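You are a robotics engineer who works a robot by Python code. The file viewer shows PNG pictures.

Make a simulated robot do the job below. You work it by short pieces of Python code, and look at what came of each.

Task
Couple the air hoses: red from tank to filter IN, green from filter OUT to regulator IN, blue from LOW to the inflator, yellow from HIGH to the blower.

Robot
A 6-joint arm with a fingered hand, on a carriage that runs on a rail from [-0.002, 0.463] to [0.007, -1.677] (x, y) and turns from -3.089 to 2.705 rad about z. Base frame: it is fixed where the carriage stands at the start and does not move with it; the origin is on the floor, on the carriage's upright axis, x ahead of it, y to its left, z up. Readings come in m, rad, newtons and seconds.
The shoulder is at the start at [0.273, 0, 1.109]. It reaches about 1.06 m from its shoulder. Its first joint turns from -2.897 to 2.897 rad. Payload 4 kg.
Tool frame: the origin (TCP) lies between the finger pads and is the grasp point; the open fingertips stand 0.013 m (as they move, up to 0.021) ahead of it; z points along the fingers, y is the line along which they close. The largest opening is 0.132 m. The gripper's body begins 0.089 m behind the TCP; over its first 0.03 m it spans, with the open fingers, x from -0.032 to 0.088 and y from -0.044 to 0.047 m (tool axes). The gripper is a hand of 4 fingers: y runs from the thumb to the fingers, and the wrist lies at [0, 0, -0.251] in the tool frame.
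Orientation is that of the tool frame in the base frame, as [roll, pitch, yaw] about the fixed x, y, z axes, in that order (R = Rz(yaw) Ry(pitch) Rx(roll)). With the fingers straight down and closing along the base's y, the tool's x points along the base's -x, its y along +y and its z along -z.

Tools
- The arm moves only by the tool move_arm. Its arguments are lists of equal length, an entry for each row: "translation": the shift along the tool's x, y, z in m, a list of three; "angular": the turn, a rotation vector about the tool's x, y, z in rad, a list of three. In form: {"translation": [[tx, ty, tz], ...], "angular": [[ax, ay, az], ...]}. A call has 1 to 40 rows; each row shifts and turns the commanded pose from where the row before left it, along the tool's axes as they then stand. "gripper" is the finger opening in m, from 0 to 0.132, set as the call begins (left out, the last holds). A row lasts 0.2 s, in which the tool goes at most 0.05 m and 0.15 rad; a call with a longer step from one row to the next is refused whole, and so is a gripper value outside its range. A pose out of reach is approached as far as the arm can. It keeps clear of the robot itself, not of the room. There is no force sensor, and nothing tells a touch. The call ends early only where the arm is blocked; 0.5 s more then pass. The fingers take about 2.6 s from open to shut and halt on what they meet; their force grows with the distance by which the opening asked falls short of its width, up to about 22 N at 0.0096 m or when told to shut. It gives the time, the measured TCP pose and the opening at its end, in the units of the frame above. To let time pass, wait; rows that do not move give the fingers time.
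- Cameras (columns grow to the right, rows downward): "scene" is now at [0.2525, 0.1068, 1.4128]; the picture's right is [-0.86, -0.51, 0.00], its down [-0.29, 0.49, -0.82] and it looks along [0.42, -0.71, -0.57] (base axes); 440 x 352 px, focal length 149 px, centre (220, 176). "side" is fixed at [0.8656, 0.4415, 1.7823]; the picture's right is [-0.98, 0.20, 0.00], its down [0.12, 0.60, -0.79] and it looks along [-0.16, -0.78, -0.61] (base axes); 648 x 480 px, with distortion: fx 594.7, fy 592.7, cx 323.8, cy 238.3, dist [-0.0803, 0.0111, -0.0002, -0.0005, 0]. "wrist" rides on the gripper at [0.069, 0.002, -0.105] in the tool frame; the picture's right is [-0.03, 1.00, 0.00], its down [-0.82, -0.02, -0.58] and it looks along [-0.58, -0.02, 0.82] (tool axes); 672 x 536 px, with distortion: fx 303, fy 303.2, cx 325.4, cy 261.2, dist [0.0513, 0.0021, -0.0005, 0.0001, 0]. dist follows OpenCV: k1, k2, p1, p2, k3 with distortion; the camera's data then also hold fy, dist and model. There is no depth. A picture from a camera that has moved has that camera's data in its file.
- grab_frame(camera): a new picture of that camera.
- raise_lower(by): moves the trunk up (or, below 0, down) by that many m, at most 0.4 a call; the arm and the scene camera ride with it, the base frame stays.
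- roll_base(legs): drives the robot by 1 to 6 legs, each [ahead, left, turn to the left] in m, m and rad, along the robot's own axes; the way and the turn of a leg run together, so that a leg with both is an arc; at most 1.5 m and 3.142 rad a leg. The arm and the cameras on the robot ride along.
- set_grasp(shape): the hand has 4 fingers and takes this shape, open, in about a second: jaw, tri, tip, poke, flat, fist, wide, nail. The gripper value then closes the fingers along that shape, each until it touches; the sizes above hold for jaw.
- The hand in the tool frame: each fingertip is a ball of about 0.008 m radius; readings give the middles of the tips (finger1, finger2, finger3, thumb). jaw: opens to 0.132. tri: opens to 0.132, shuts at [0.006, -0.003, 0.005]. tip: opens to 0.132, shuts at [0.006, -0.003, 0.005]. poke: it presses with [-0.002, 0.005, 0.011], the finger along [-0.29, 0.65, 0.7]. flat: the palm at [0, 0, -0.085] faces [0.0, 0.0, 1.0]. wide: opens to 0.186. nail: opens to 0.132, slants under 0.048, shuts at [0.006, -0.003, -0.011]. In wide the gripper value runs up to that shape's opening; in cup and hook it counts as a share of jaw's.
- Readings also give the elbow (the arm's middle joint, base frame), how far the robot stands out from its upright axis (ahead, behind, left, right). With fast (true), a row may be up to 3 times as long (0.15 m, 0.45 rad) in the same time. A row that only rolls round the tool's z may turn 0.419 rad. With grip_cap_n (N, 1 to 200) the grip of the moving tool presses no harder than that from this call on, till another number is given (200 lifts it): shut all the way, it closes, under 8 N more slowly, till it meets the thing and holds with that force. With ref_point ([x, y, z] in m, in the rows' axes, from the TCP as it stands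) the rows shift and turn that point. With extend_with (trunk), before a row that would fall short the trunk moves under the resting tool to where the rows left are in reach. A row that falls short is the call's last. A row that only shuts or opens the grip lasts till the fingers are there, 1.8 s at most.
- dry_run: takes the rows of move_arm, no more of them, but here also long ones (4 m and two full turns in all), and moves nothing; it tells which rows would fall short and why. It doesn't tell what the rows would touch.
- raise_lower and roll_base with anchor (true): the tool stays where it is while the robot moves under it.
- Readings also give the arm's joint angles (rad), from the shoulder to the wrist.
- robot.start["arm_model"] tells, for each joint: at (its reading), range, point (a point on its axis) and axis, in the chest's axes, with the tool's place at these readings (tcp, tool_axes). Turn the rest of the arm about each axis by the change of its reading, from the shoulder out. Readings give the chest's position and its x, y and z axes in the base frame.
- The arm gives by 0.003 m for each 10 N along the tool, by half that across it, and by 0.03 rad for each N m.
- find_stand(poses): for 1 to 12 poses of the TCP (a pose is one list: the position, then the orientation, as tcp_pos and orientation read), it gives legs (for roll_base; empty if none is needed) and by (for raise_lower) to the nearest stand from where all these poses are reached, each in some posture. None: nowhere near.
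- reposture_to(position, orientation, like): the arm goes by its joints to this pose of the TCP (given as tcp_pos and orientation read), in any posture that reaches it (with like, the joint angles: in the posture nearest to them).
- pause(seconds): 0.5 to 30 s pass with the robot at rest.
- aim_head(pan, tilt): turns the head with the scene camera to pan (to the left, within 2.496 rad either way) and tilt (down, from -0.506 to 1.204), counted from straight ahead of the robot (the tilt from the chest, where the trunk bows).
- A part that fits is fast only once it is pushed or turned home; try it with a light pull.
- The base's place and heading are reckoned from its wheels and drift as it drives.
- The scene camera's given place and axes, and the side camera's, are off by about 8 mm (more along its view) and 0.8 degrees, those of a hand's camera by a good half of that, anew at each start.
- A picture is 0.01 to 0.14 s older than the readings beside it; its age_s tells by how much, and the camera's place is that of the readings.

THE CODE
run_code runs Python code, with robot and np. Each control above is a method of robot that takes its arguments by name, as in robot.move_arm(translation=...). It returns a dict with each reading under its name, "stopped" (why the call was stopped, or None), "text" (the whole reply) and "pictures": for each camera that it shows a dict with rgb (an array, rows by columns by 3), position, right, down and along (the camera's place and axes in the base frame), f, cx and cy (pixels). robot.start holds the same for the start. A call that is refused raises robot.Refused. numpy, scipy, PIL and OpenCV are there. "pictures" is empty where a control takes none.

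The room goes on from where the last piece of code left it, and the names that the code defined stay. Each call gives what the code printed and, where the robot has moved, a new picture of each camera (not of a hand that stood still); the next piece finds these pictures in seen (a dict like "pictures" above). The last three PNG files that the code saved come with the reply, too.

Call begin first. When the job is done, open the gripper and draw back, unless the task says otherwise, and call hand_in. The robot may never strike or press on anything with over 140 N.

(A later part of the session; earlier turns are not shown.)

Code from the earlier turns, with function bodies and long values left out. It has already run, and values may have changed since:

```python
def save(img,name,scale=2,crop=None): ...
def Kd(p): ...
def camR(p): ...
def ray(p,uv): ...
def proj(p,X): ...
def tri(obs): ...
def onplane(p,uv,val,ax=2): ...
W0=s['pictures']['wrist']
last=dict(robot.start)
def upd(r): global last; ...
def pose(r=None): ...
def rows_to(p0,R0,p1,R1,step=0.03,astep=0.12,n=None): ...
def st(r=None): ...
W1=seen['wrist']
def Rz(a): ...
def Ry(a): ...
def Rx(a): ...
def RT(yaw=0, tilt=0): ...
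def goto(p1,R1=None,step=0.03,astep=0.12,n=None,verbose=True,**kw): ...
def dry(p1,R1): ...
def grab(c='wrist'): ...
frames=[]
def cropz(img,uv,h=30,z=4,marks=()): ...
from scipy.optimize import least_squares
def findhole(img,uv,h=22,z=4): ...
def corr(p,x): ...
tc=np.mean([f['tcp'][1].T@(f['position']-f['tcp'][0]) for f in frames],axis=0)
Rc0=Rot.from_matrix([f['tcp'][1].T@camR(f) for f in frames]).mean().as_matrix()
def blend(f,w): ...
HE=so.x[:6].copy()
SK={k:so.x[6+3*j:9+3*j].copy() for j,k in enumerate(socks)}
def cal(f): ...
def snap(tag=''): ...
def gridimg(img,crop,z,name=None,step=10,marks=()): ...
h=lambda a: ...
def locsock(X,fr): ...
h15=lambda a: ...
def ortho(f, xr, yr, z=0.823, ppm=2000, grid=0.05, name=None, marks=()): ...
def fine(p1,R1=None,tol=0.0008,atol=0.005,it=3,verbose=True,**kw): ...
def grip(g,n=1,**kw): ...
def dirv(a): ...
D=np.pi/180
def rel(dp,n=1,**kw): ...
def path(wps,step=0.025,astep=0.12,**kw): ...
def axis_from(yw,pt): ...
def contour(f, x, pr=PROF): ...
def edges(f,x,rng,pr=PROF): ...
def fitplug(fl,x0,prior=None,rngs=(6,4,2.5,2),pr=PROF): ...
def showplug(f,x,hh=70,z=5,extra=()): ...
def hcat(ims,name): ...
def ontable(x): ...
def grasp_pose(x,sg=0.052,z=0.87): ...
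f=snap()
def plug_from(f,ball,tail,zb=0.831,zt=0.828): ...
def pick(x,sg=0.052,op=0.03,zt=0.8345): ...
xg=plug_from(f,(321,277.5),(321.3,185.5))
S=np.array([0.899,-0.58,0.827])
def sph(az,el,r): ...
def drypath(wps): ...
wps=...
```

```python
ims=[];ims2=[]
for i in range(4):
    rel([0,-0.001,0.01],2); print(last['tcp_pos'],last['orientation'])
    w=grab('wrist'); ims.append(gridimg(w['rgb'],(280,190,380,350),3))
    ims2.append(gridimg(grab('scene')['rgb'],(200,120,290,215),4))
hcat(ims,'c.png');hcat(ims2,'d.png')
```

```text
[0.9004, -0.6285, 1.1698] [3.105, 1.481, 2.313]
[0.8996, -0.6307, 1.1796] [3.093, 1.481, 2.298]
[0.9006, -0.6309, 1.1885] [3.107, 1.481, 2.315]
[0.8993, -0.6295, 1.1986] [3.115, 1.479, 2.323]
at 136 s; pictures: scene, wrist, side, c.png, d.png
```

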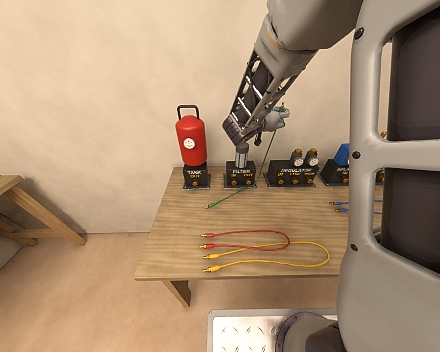

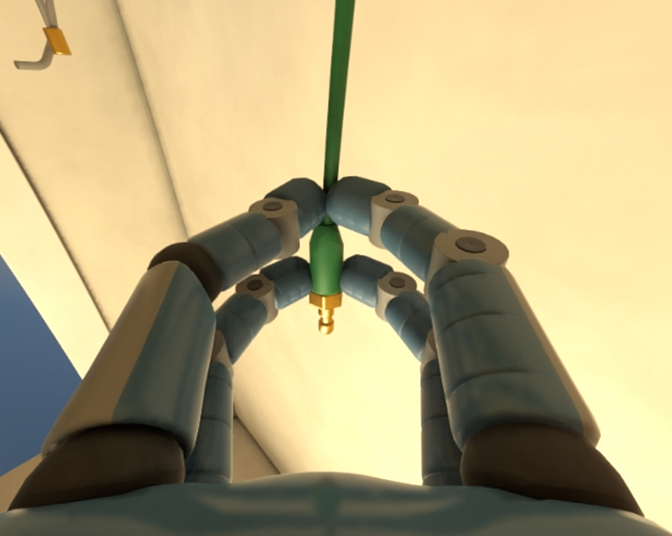

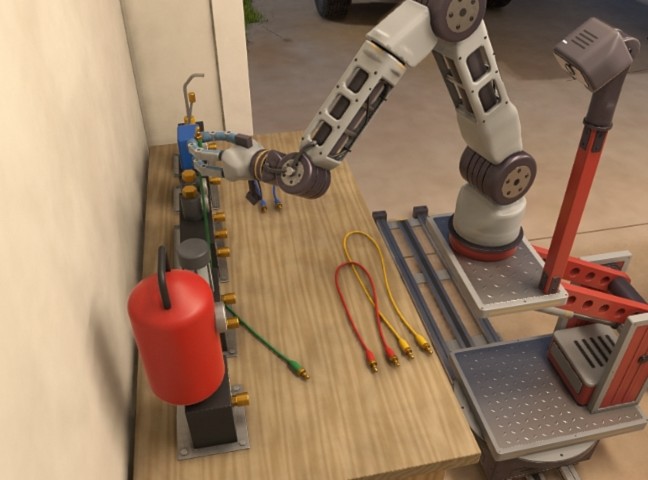

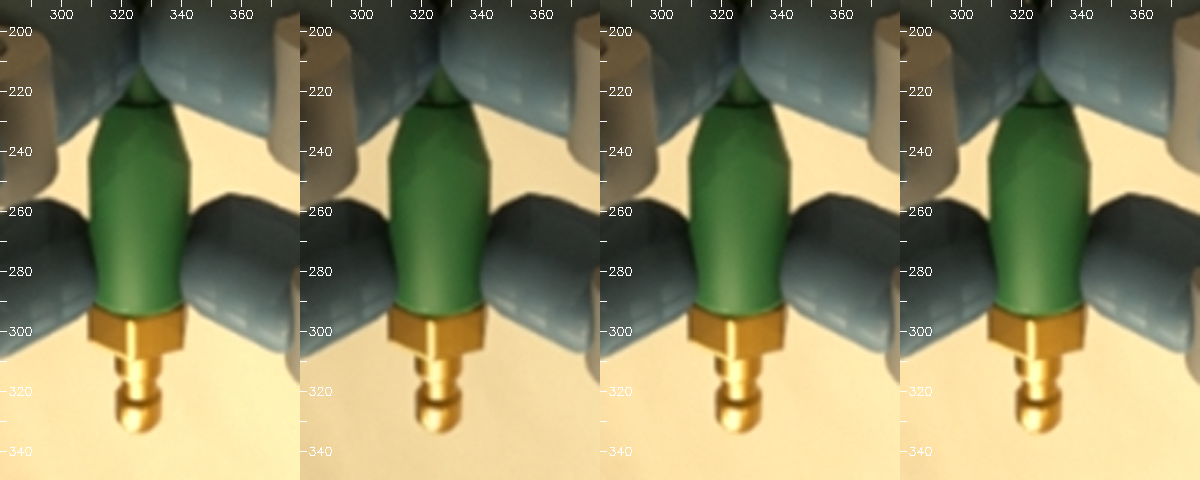

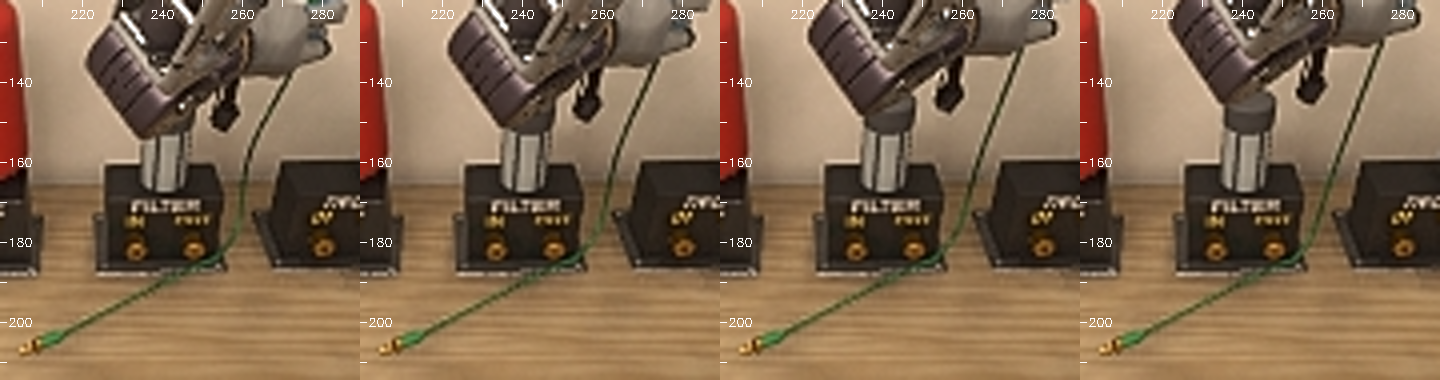

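```python
ims=[];ims2=[]
for i in range(4):
    rel([0,0,0.004],1); print(last['tcp_pos'],last['orientation'])
    w=grab('wrist'); ims.append(gridimg(w['rgb'],(280,190,380,350),3))
    ims2.append(gridimg(grab('scene')['rgb'],(200,120,290,215),4))
hcat(ims,'c.png');hcat(ims2,'d.png')
```

```text
[0.8992, -0.63, 1.2014] [3.115, 1.477, 2.323]
[0.8999, -0.6317, 1.2042] [3.125, 1.476, 2.334]
[0.899, -0.6299, 1.2052] [3.14, 1.471, 2.351]
[0.9, -0.6289, 1.2066] [-3.128, 1.466, 2.364]
at 138 s; pictures: scene, wrist, side, c.png, d.png
```

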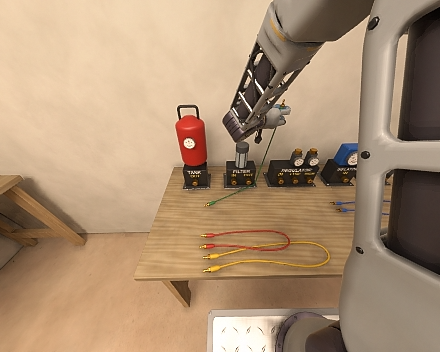

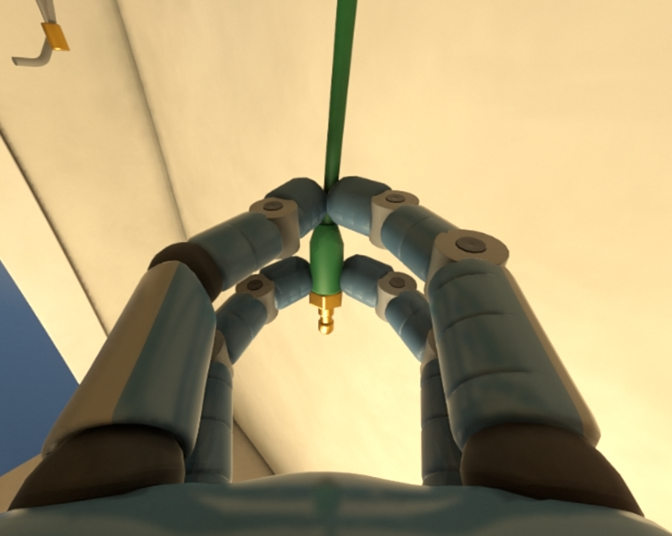

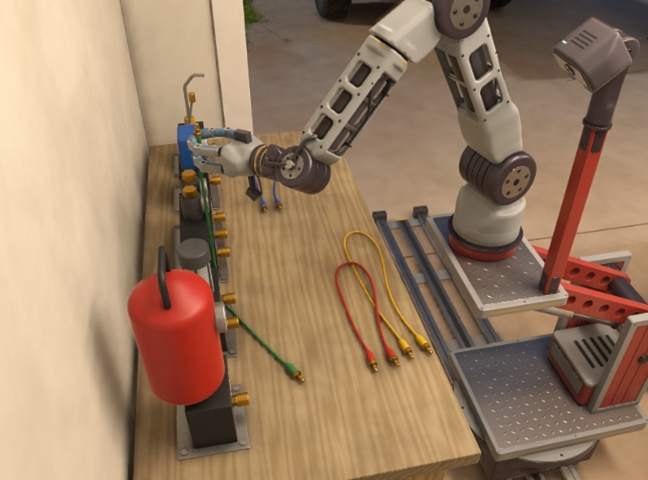

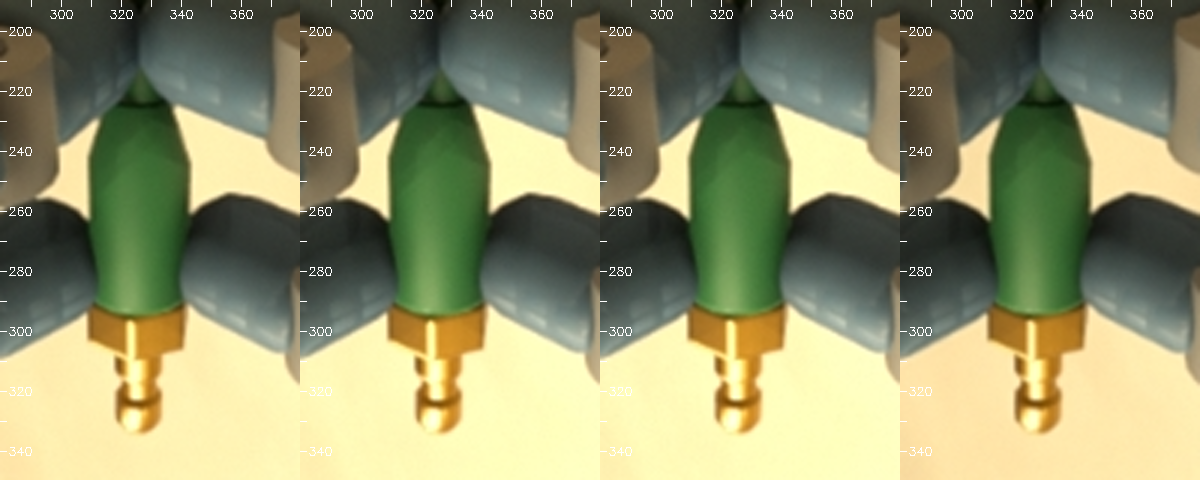

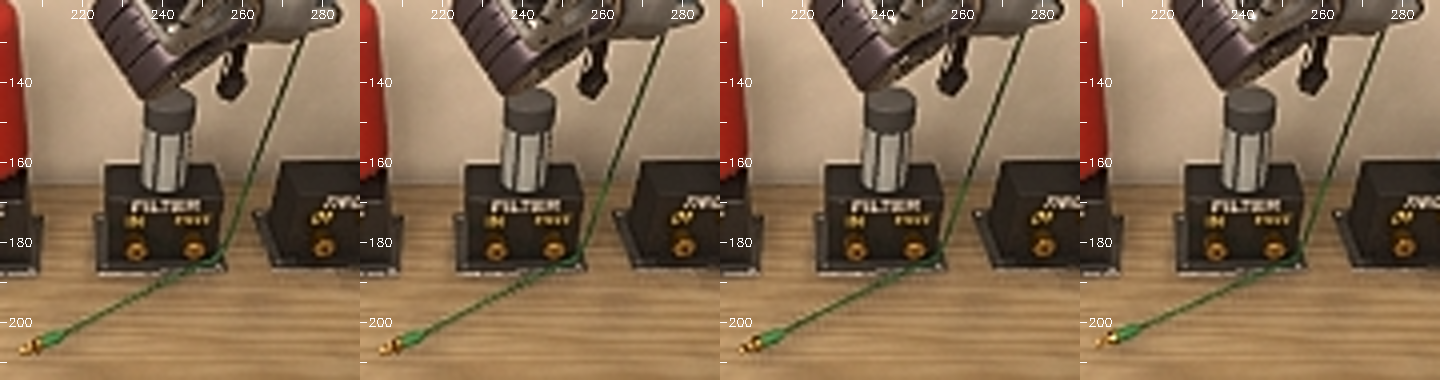

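```python
ims=[];ims2=[]
for i in range(4):
    rel([0,0,0.004],1); print(last['tcp_pos'],last['orientation'])
    w=grab('wrist'); ims.append(gridimg(w['rgb'],(280,190,380,350),3))
    ims2.append(gridimg(grab('scene')['rgb'],(200,120,290,215),4))
hcat(ims,'c.png');hcat(ims2,'d.png')
```

```text
[0.8994, -0.6278, 1.2086] [-3.117, 1.462, 2.377]
[0.9017, -0.6287, 1.2088] [-3.093, 1.456, 2.401]
[0.8988, -0.6277, 1.2121] [-3.048, 1.453, 2.448]
[0.8997, -0.6299, 1.2326] [3.127, 1.485, 2.337]
at 141 s; pictures: scene, wrist, side, c.png, d.png
```

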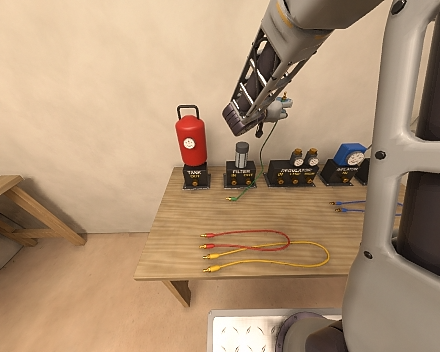

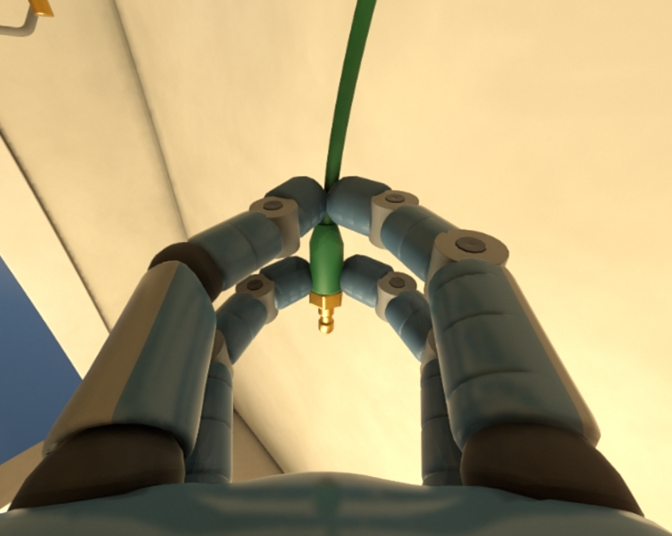

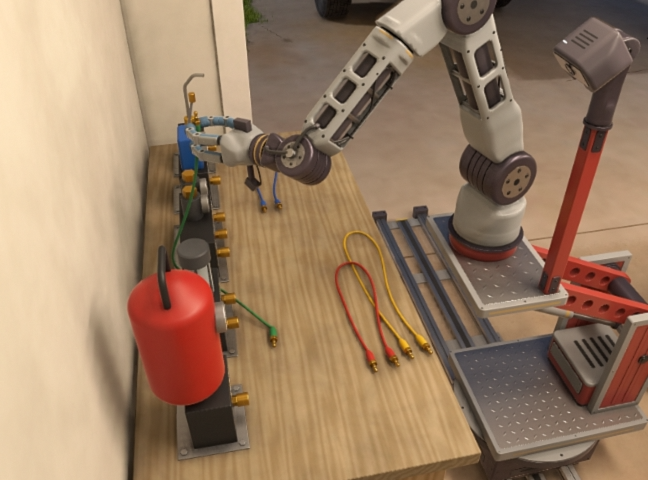

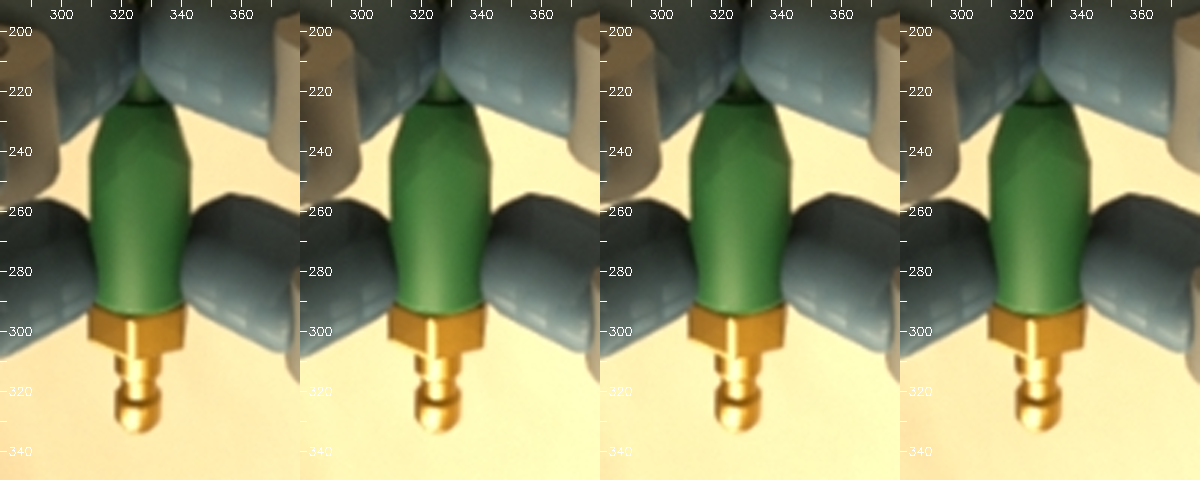

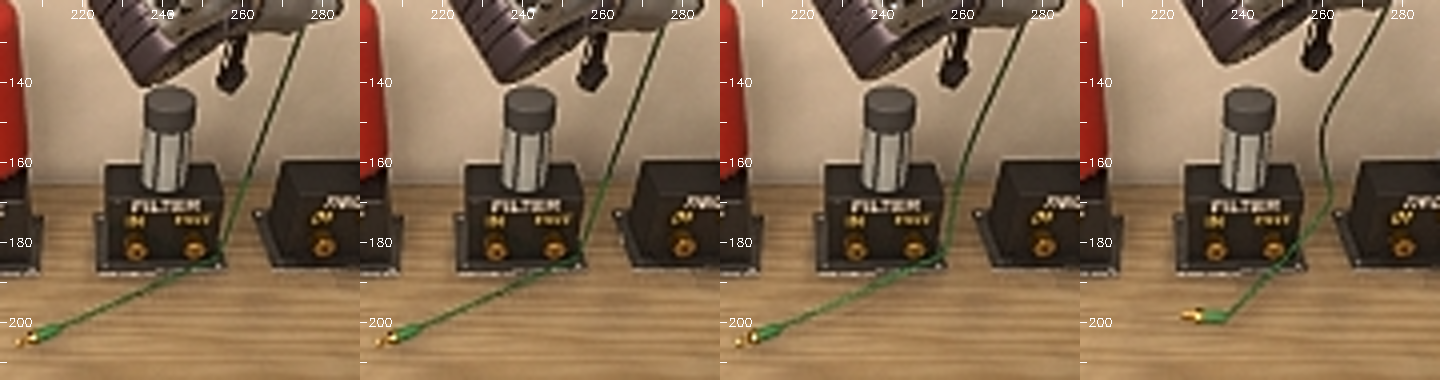

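```python
wps=[([0.76,-0.70,1.26],RT(-60*D,70*D)),([0.68,-0.86,1.18],RT(-85*D,45*D)),([0.65,-1.02,1.02],RT(-95*D,20*D))]
drypath(wps+[([0.64,-1.2,0.86],RT(-95*D,0))])
path(wps,step=0.025,astep=0.1);
```

```text
19 every row is in reach
fingertips at the last pose, as now bent (base frame): [[0.649, -1.183, 0.853], [0.651, -1.219, 0.854], [0.626, -1.217, 0.855], [0.636, -1.181, 0.853]]
err [-0.0004  0.     -0.0009] [-0.0028  0.0017  0.0049]
t 147.8 p [0.6496, -1.02, 1.0191] o [-3.14, 0.352, 1.489] gap 0.0002 q [0.75, 0.438, 0.0, 1.866, -0.452, 0.668, -0.333] base [-0.0006, -0.5768, -0.004]
at 148 s; pictures: scene, wrist, side
```

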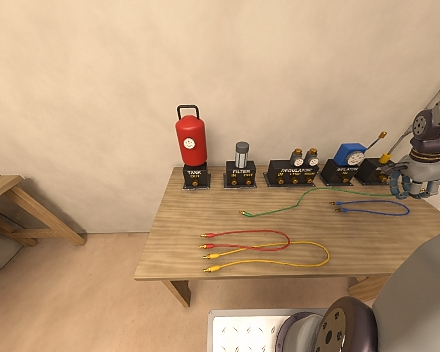

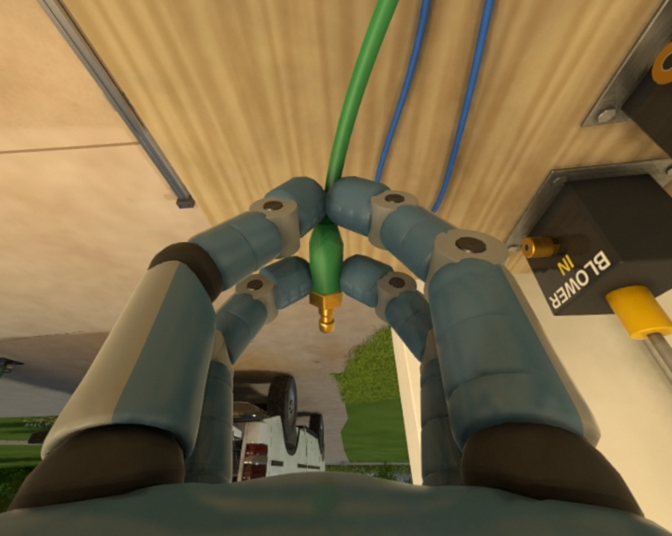

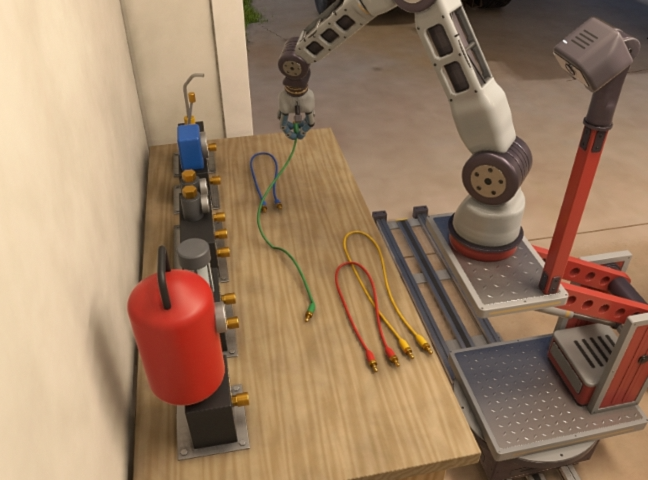

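```python
print(onplane(W1,(173,180),0.82),onplane(W0,(568,171),0.82))
path([([0.62,-1.13,0.90],RT(-95*D,5*D))],step=0.02)
upd(robot.roll_base(legs=[[0,-0.11,0]])); st()
path([([0.62,-1.245,0.85],RT(-95*D,0))],step=0.015)
fine([0.62,-1.245,0.8355],RT(-95*D),step=0.006,it=1)
grip(0.035); rel([0,0,0.08],4); st()
```

```text
[ 0.459  -1.3814  0.82  ] [ 0.4639 -0.1081  0.82  ]
err [ 0.0008 -0.0002 -0.0003] [ 0.0014  0.0015 -0.0017]
t 150.7 p [0.6208, -1.1302, 0.8997] o [-3.14, 0.086, 1.482] gap 0.0002 q [0.991, 0.796, 0.0, 1.527, -0.08, 0.752, -0.845] base [-0.0006, -0.5768, -0.004]
t 152.1 p [0.6231, -1.2363, 0.8987] o [-3.138, 0.088, 1.482] gap 0.0002 q [0.991, 0.796, 0.0, 1.531, -0.082, 0.749, -0.843] base [0.0049, -0.6875, 0.002]
err [-0.0014 -0.001  -0.0008] [-0.0002 -0.0026 -0.0045]
t 153.4 p [0.6186, -1.246, 0.8492] o [3.139, 0.0, 1.479] gap 0.0002 q [1.025, 0.909, 0.0, 1.443, 0.0, 0.787, -0.932] base [0.005, -0.688, 0.002]
err [-0.0011  0.0003  0.0011] [-0.0007  0.0037 -0.0005]
t 155.1 p [0.6189, -1.2447, 0.8366] o [-3.138, 0.001, 1.483] gap 0.0002 q [1.021, 0.934, 0.0, 1.44, -0.003, 0.77, -0.929] base [0.005, -0.688, 0.002]
gap 0.0349 [[0.0178, 0.0258, 0.0047], [-0.0179, 0.0261, 0.0046], [-0.0178, -0.0242, 0.0049], [0.0191, -0.0261, 0.005]]
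t 157.5 p [0.6208, -1.2444, 0.9152] o [-3.14, 0.002, 1.483] gap 0.0347 q [1.019, 0.815, 0.0, 1.435, -0.003, 0.894, -0.929] base [0.005, -0.688, 0.002]
at 158 s; pictures: scene, wrist, side
```

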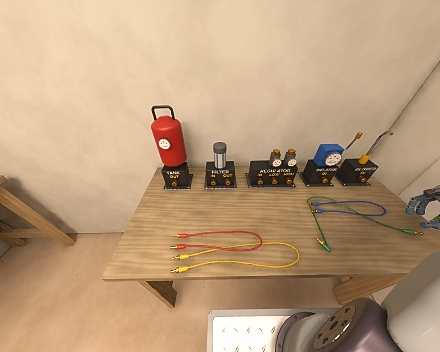

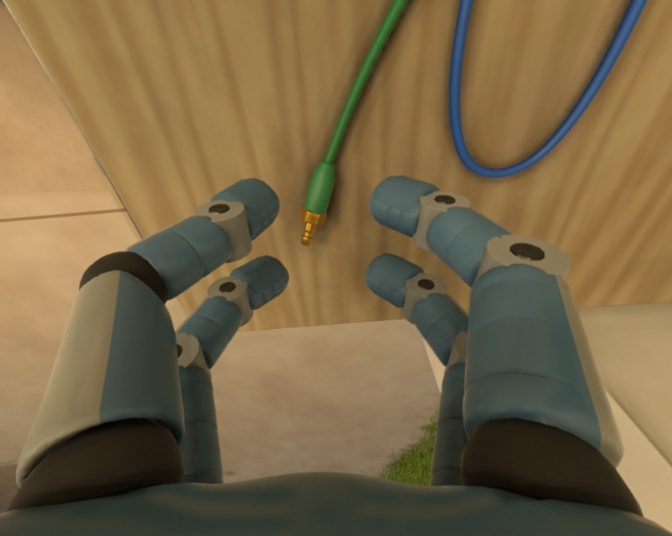

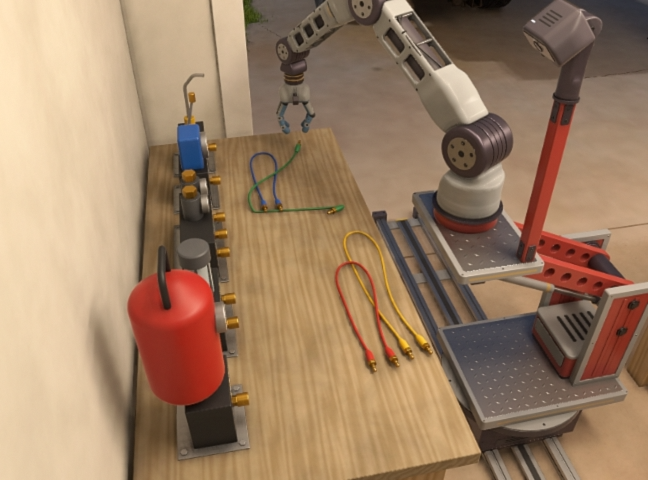

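```python
grip(0.132)
path([([0.60,-1.10,1.05],RT(-60*D)),([0.62,-0.98,1.12],RT(0,-0.15))]); f=snap()
ortho(f,(0.45,0.93),(-1.35,-0.65),z=0.825,ppm=1800,name='o.png');
```

```text
gap 0.1313 [[0.0186, 0.0745, 0.0054], [-0.0178, 0.0752, 0.0048], [-0.0176, -0.0741, 0.0051], [0.0193, -0.0738, 0.0055]]
err [-0.0021 -0.0022  0.0003] [ 0.0055 -0.     -0.0044]
t 163.4 p [0.6179, -0.9822, 1.1203] o [3.136, -0.15, 3.138] gap 0.1316 q [0.665, 0.222, 0.0, 1.848, -0.094, 1.194, -2.19] base [0.004, -0.6876, -0.001]
at 163 s; pictures: scene, wrist, side, o.png
```

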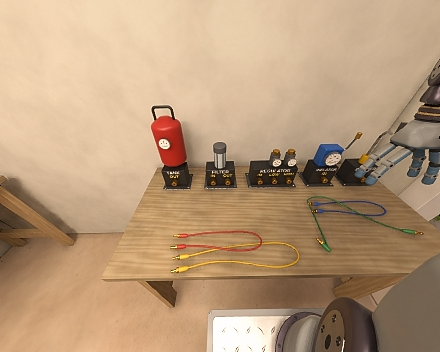

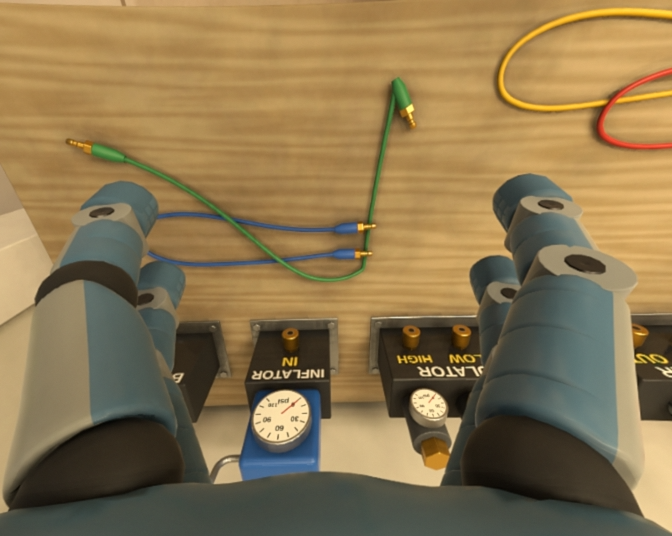

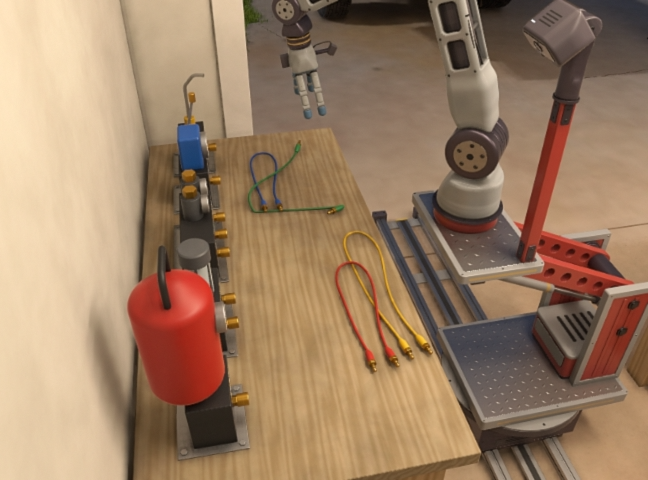

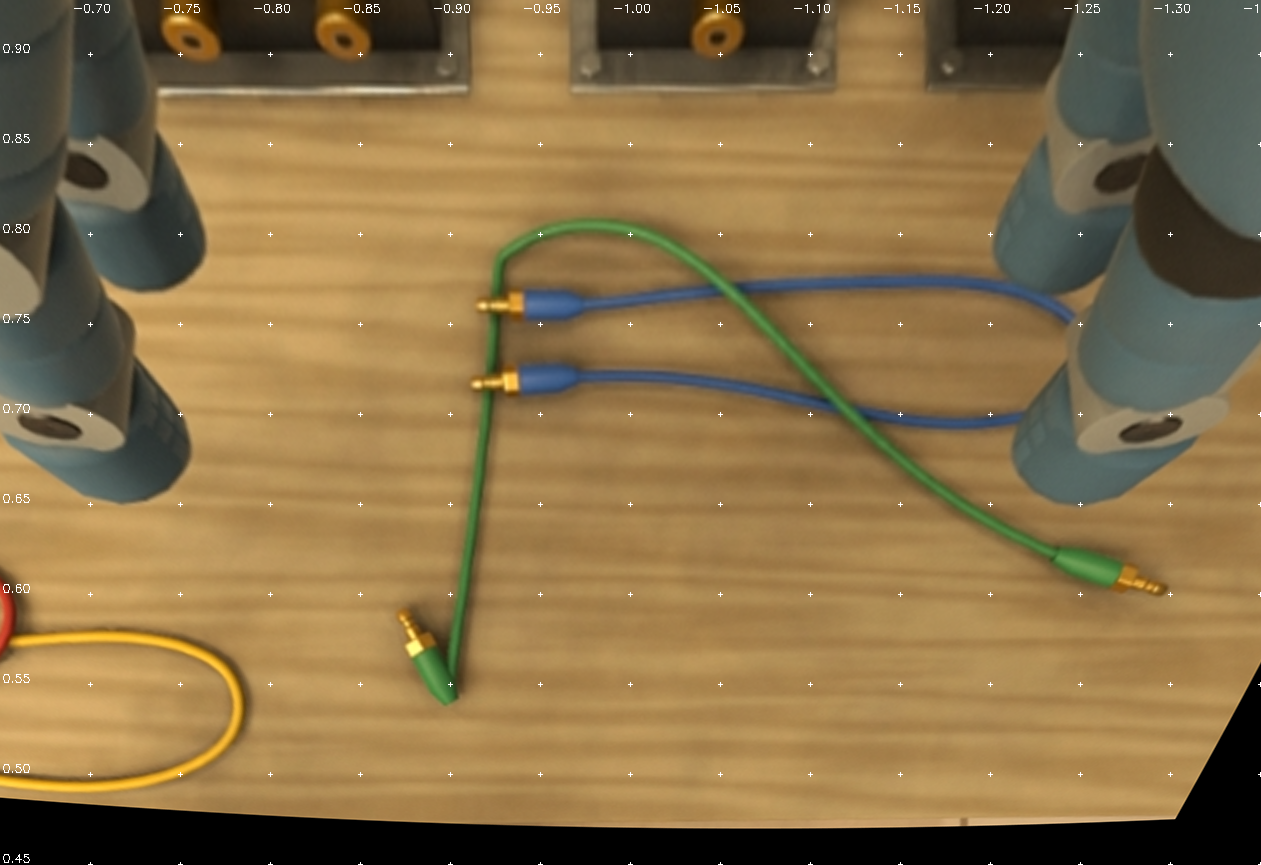

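```python
fine([0.56,-0.89,0.90],RT(0,-0.2),it=0); f=snap(); 
uv=proj(f,[0.56,-0.89,0.828])[0].astype(int)
a=gridimg(f['rgb'],(uv[0]-80,uv[1]-80,uv[0]+80,uv[1]+80),5)
fine([0.76,-0.92,0.90],RT(0,-0.1),it=0); f2=snap(); 
uv=proj(f2,[0.78,-0.93,0.828])[0].astype(int)
b=gridimg(f2['rgb'],(uv[0]-80,uv[1]-80,uv[0]+80,uv[1]+80),5)
hcat([a,b],'c.png')
```

```text
err [-0.0003  0.     -0.0025] [-0.0025  0.002   0.0021]
t 165.7 p [0.5597, -0.89, 0.8975] o [-3.139, -0.202, -3.14] gap 0.1316 q [0.546, 0.429, 0.0, 2.328, -0.201, 0.564, -1.939] base [0.004, -0.6875, -0.001]
err [-0.0016 -0.0001  0.0013] [-0.0006  0.002   0.0037]
t 167.7 p [0.7584, -0.9201, 0.9013] o [-3.141, -0.102, -3.138] gap 0.1316 q [0.428, 0.661, 0.0, 1.803, -0.061, 0.77, -1.955] base [0.004, -0.6875, -0.001]
at 168 s; pictures: scene, wrist, side, c.png
```

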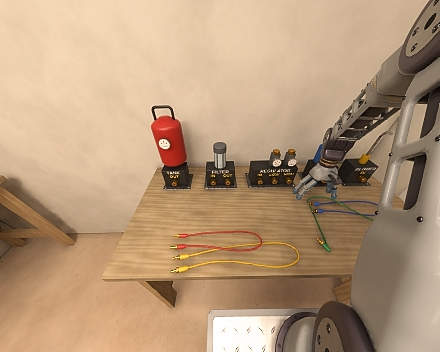

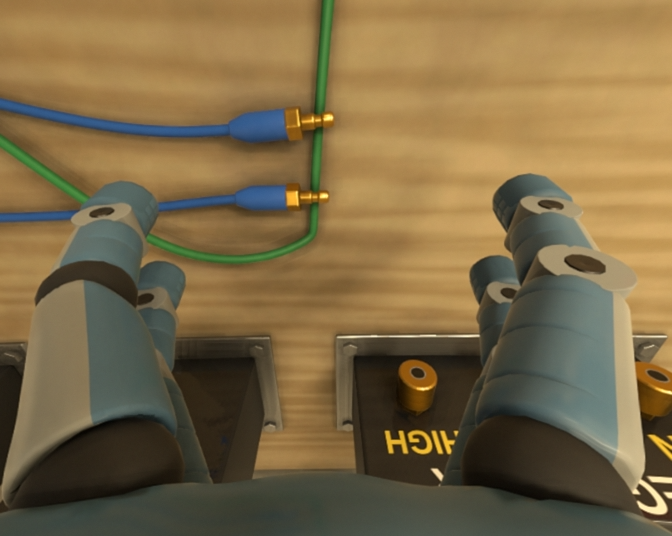

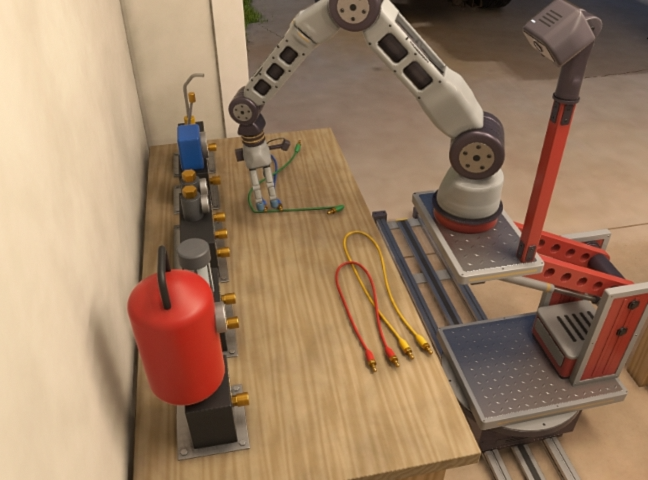

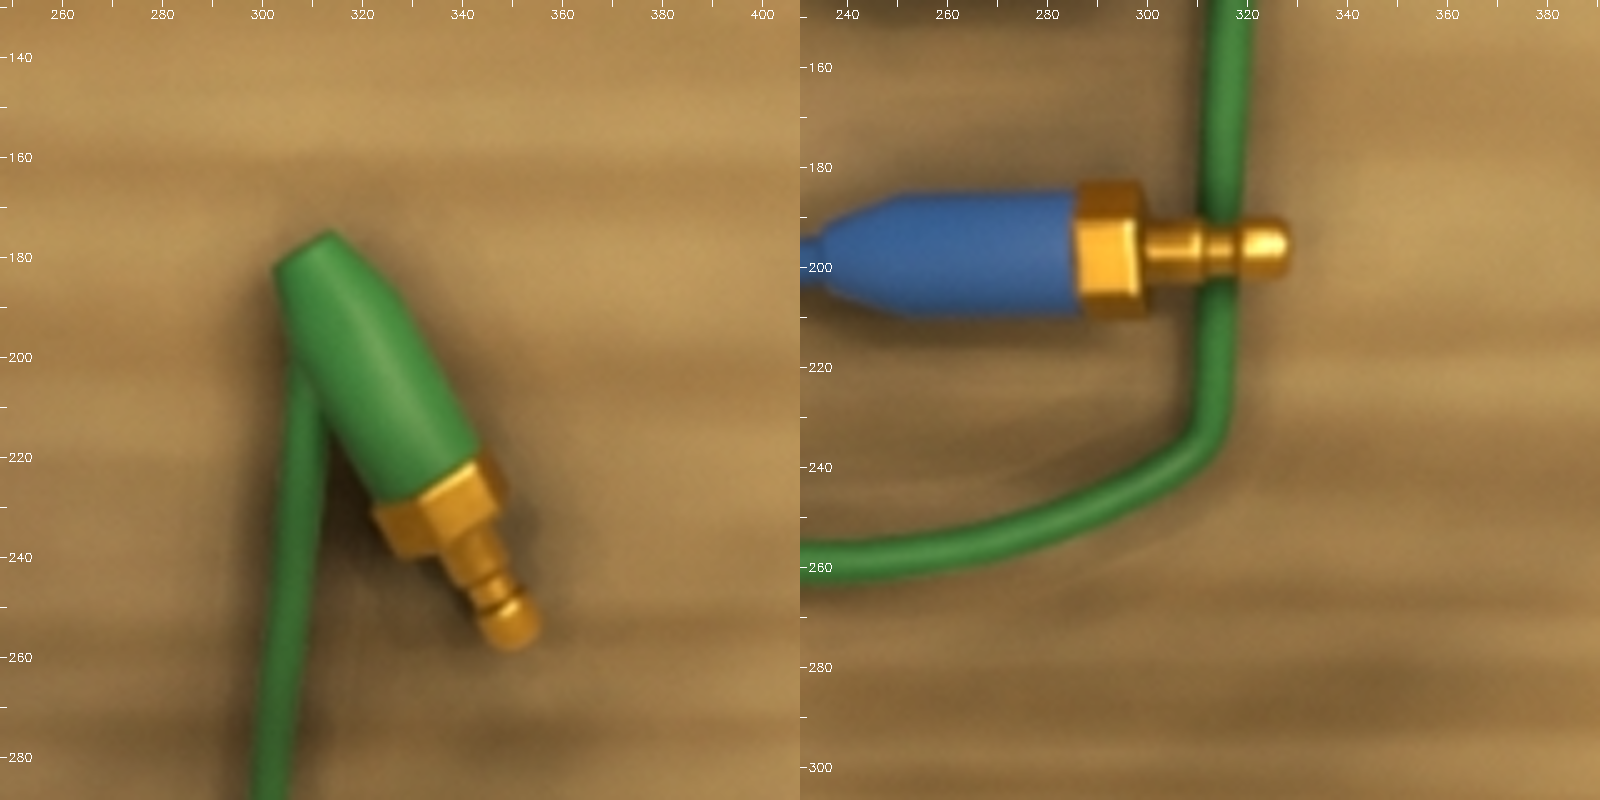

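```python
goto([0.70,-0.85,1.0],RT(0))
upd(robot.roll_base(legs=[[0,0.14,0]])); st()
goto([0.78,-0.50,0.92],RT(0)); s1=snap(); goto([0.78,-0.43,0.92],RT(0)); s2=snap()
X,e=locsock(SK['filtin'],[s1,s2]); print(X,e); SK['filtin']=X
xr=np.array([0.607,-0.307,0.83,92*D,0.03])
P,Rg=grasp_pose(xr); path([([0.65,-0.40,0.95],RT(50*D)),([P[0],P[1],0.92],Rg)]); grip(0.05); fine(P,Rg,it=1); f=snap()
gridimg(f['rgb'],(240,150,410,320),6,'c.png');
```

```text
err [0.0019 0.0009 0.0004] [-0.0036 -0.001   0.0036]
t 169.1 p [0.7019, -0.8491, 1.0004] o [-3.138, 0.001, -3.138] gap 0.1316 q [0.361, 0.312, 0.0, 2.079, -0.005, 0.749, -1.929] base [0.004, -0.6875, -0.001]
t 170.5 p [0.7, -0.7076, 1.0008] o [-3.138, -0.001, -3.138] gap 0.1316 q [0.363, 0.314, 0.0, 2.077, -0.005, 0.75, -1.93] base [0.0, -0.5457, 0.001]
err [ 0.0006  0.0023 -0.0011] [-0.0026  0.001   0.0036]
t 173.1 p [0.7806, -0.4977, 0.9189] o [-3.139, -0.001, -3.138] gap 0.1316 q [-0.093, 0.546, 0.0, 1.965, -0.003, 0.63, -1.475] base [-0.0004, -0.5495, 0.005]
err [-0.0004 -0.0028  0.0018] [ 0.0036  0.003  -0.0066]
t 174.2 p [0.7796, -0.4328, 0.9218] o [3.138, -0.003, 3.135] gap 0.1316 q [-0.216, 0.559, 0.0, 1.934, 0.007, 0.651, -1.349] base [-0.0004, -0.5495, 0.005]
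[ 0.8691 -0.4654  0.8699] [0.0003 0.0003]
err [ 0.0006  0.0004 -0.002 ] [-0.0038 -0.0057  0.0059]
t 177.6 p [0.6094, -0.3585, 0.918] o [-3.136, -0.004, -1.53] gap 0.1316 q [-0.511, 0.353, 0.0, 2.344, -0.012, 0.442, -2.656] base [-0.0004, -0.5495, 0.005]
gap 0.0488 [[0.0185, 0.0326, 0.0052], [-0.0174, 0.0326, 0.005], [-0.018, -0.0323, 0.0053], [0.0184, -0.0327, 0.005]]
err [ 0.0007  0.0004 -0.0021] [ 0.0009  0.0016 -0.0011]
t 181.3 p [0.6095, -0.3585, 0.8679] o [3.14, 0.001, -1.537] gap 0.0502 q [-0.508, 0.482, 0.0, 2.354, 0.007, 0.305, -2.67] base [-0.0004, -0.5495, 0.005]
at 181 s; pictures: scene, wrist, side, c.png
```

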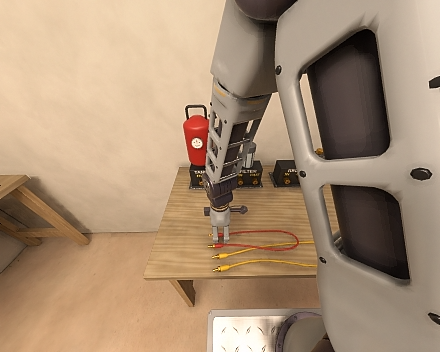

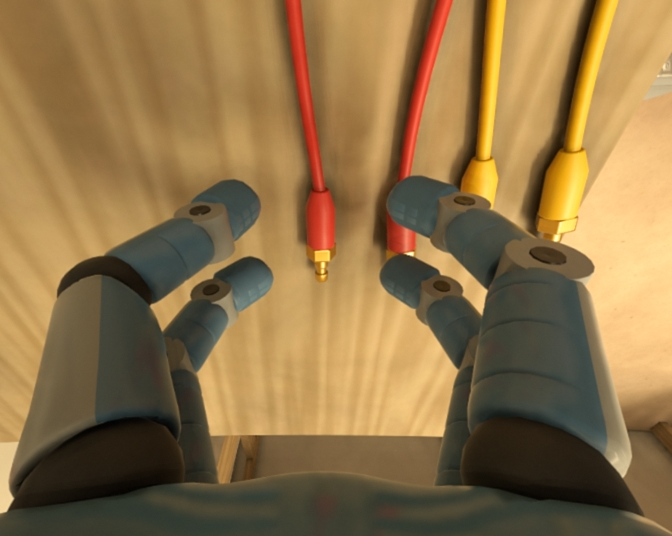

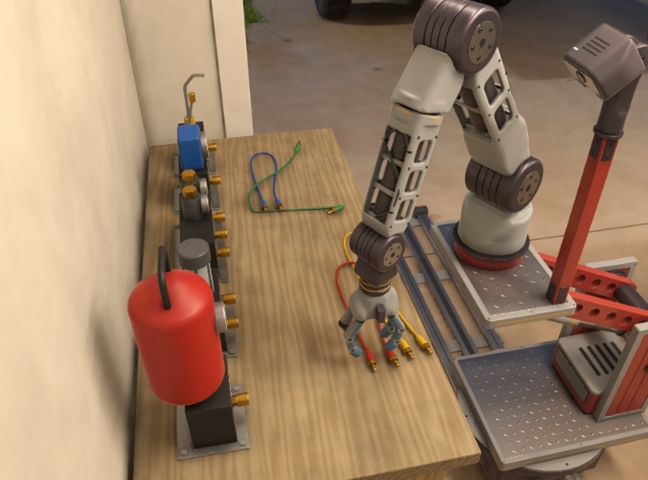

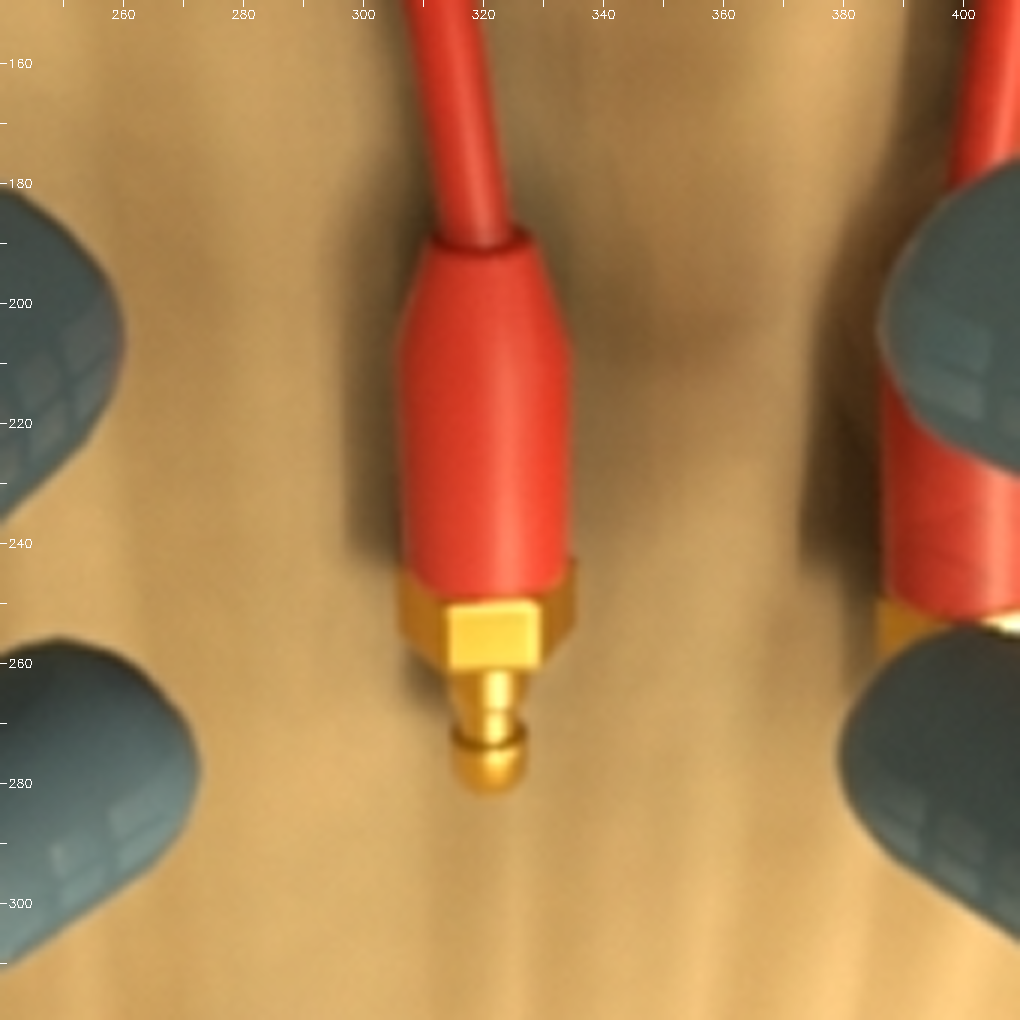

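```python
xr=plug_from(f,(321.2,275.7),(319.5,187),0.8285,0.8285)
G=pick(xr)
```

```text
ball [ 0.6126 -0.3134  0.8285] tail [ 0.614  -0.3702  0.8285] len 0.056859588359505865 yaw 91.41685994739741
gap 0.028 [[0.0178, 0.0222, 0.0049], [-0.0175, 0.023, 0.0051], [-0.0175, -0.0237, 0.0048], [0.0193, -0.0235, 0.0066]]
err [-0.0006 -0.0007 -0.0014] [0.002  0.0006 0.0011]
t 184.6 p [0.6132, -0.3623, 0.8466] o [3.141, 0.002, -1.545] gap 0.0291 q [-0.494, 0.539, 0.0, 2.349, 0.009, 0.253, -2.677] base [-0.0004, -0.5495, 0.005]
t 185.5 p [0.6126, -0.3626, 0.836] o [3.141, 0.002, -1.545] gap 0.0291 q [-0.496, 0.571, 0.0, 2.347, 0.01, 0.223, -2.679] base [-0.0004, -0.5495, 0.005]
gap 0.0 [[0.0171, 0.009, 0.0066], [-0.0172, 0.0131, 0.0053], [-0.0184, -0.0131, 0.0055], [0.0189, -0.008, 0.007]]
gap 0.0 [[0.0181, 0.0094, 0.006], [-0.0181, 0.0133, 0.0053], [-0.0182, -0.0117, 0.0052], [0.0189, -0.008, 0.007]]
t 188.5 p [0.6136, -0.3634, 0.8609] o [3.141, 0.002, -1.545] gap 0.0 q [-0.494, 0.508, 0.0, 2.349, 0.007, 0.286, -2.676] base [-0.0004, -0.5495, 0.005]
at 189 s; pictures: scene, wrist, side, c.png
```

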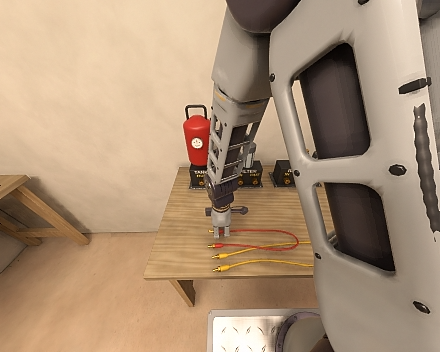

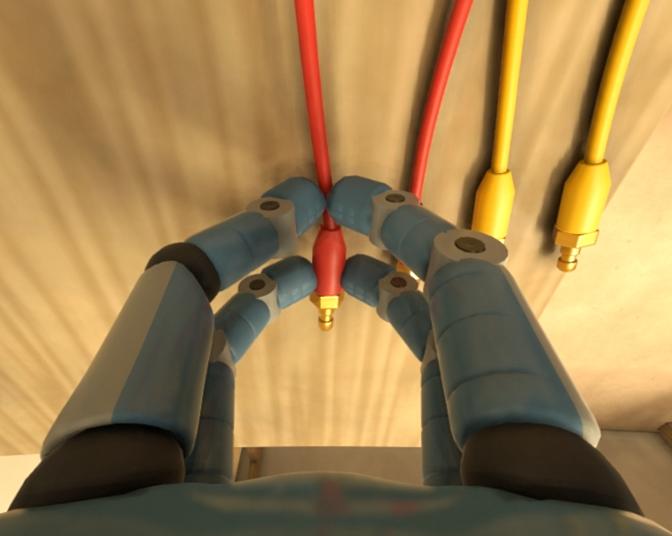

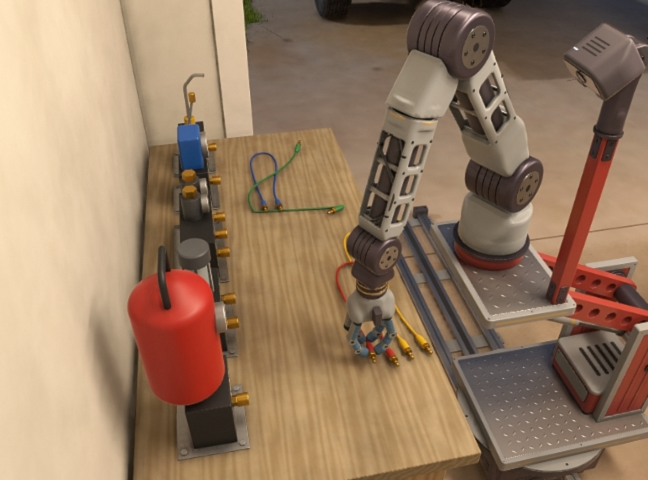

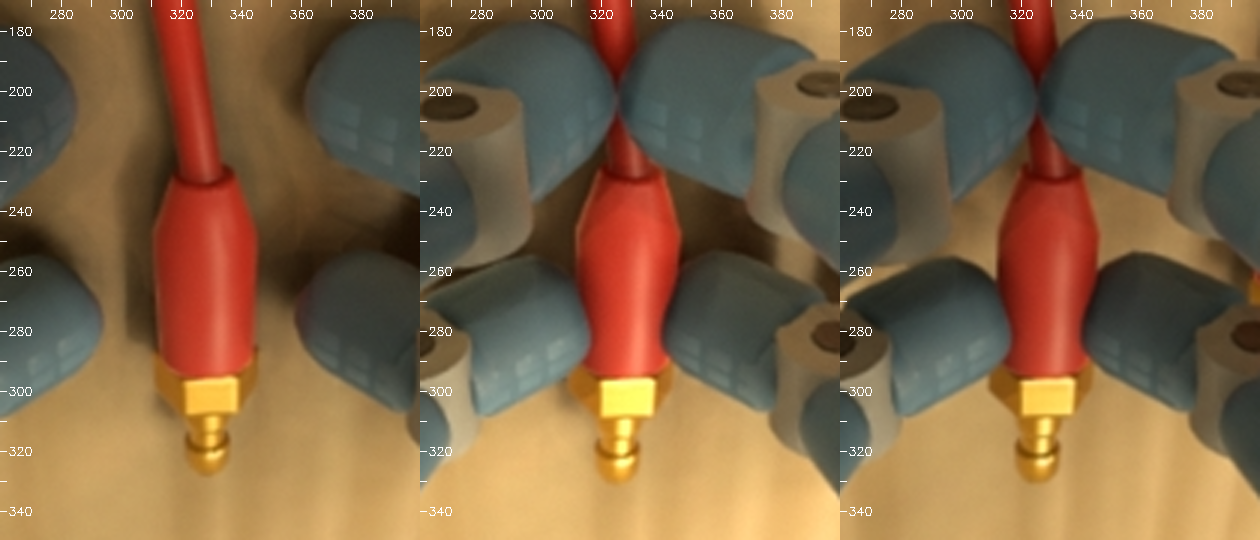

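```python
TC=dict(frames[-1]); TC['position']=tc.copy(); TC['right'],TC['down'],TC['along']=Rc0.T; TC=corr(TC,HE); print(TC['position'])
def inhand(pre_ball,pre_rim,ball,rim,tailrim,zax=0.0058,pre_tailrim=None):
    # rim = top of boot's front rim (u = centre line, v = lowest point in picture); tailrim = same for the tail
    Rr=0.0072; r3=0.0040
    def feats(x):
        c=x[:3]; a=np.array([-np.cos(x[3])*np.cos(x[4]),np.sin(x[3])*np.cos(x[4]),-np.sin(x[4])])
        up=np.array([0,0,-1.]); up=up-(up@a)*a; up/=np.linalg.norm(up)
        return proj(TC,[c,c-LR*a+Rr*up,c-LT*a+r3*up]),a
    def r0(x):
        F,a=feats(x); r=[F[0]-pre_ball,F[1]-pre_rim,[((x[:3]-0.032*a)[2]-zax)/0.0002]]
        if pre_tailrim is not None: r.append(F[2]-pre_tailrim)
        return np.concatenate(r)
    s0=least_squares(r0,[-0.047,0,0.005,0,0],x_scale=[.001]*3+[.03]*2); x0_=s0.x; a0=feats(x0_)[1]
    piv0=x0_[:3]-0.03*a0
    def r1(x):
        F,a=feats(x); piv=x[:3]-0.03*a
        return np.concatenate([F[0]-ball,F[1]-rim,F[2]-tailrim,[(piv[0]-piv0[0])/0.0004]])
    s1=least_squares(r1,x0_,x_scale=[.001]*3+[.03]*2); x=s1.x
    print('pre',x0_[:3],x0_[3:]/D,s0.fun.round(1)); print('held',x[:3],x[3:]/D,s1.fun.round(1))
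    return x[:3],feats(x)[1]
LR=0.0222;LT=0.0545
bt,at=inhand((328.5,321),(328.3,294.5),(325.5,323.5),(326.7,294.7),(329,230),pre_tailrim=(328,231))
_=inhand((326,322.3),(324.5,297),(329.5,327),(328.5,299),(325.5,231),pre_tailrim=(322,231.5))
```

```text
[ 0.0704 -0.0001 -0.1065]
pre [-0.0466 -0.0002  0.0043] [-0.3202  2.636 ] [-0.  -0.6  0.1  1.5  0.1 -0.  -0.8]
held [-0.0465 -0.0018  0.0027] [-2.4187  5.4988] [-0.1 -0.8  0.1  1.6 -0.  -1.1 -0.3]
pre [-0.0473 -0.0015  0.0038] [0.9292 3.6393] [-0.  -0.1  0.   0.3  0.  -0.  -0.2]
held [-0.0471  0.0004  0.0004] [1.3258 7.4617] [ 0.2 -0.1 -0.2  0.3  0.1 -0.2 -0. ]
at 189 s; pictures: none, as the robot has not moved
```

```python
def align(at,pitch_bias=0):
    yw=np.arctan2(at[1],-at[0]); pt=np.arcsin(-at[2])+pitch_bias
    return RT(0,-pt)@Rz(yw)  # turns the plug's axis on to +x
def standoff(sock,bt,Rg,d): # ball centre d in front of the mouth
    return sock-[d,0,0]-Rg@bt
Ri=align(at,-1.5*D); print(Ri@at)
P=standoff(SK['filtin'],bt,Ri,0.025); print(P)
path([([0.63,-0.36,0.90],RT(80*D)),([0.70,-0.41,0.90],RT(35*D)),(P-[0.03,0,0],Ri)],step=0.02,astep=0.1)
fine(P,Ri,step=0.01); f=snap()
def showins(f,sock,name='c.png',crop=(270,210,390,380),z=6):
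    return gridimg(f['rgb'],crop,z,name,marks=[proj(f,sock)[0],list(proj(TC,bt)[0])+[(255,0,255)]])
showins(f,SK['filtin']);
```

```text
[ 0.9997 -0.      0.0262]
[ 0.7979 -0.4656  0.8758]
err [ 0.0014  0.0013 -0.0027] [-0.0105 -0.0012 -0.002 ]
t 192.4 p [0.7693, -0.4643, 0.8731] o [-3.134, -0.069, -3.102] gap 0.0 q [-0.159, 0.646, 0.0, 1.948, 0.007, 0.62, -1.454] base [-0.0004, -0.5495, 0.005]
err [-0.0009 -0.0029  0.0002] [-0.0098  0.0059  0.001 ]
t 195.0 p [0.797, -0.4685, 0.876] o [-3.135, -0.076, -3.099] gap 0.0 q [-0.147, 0.688, 0.0, 1.848, 0.005, 0.684, -1.468] base [-0.0004, -0.5495, 0.005]
at 195 s; pictures: scene, wrist, side, c.png
```

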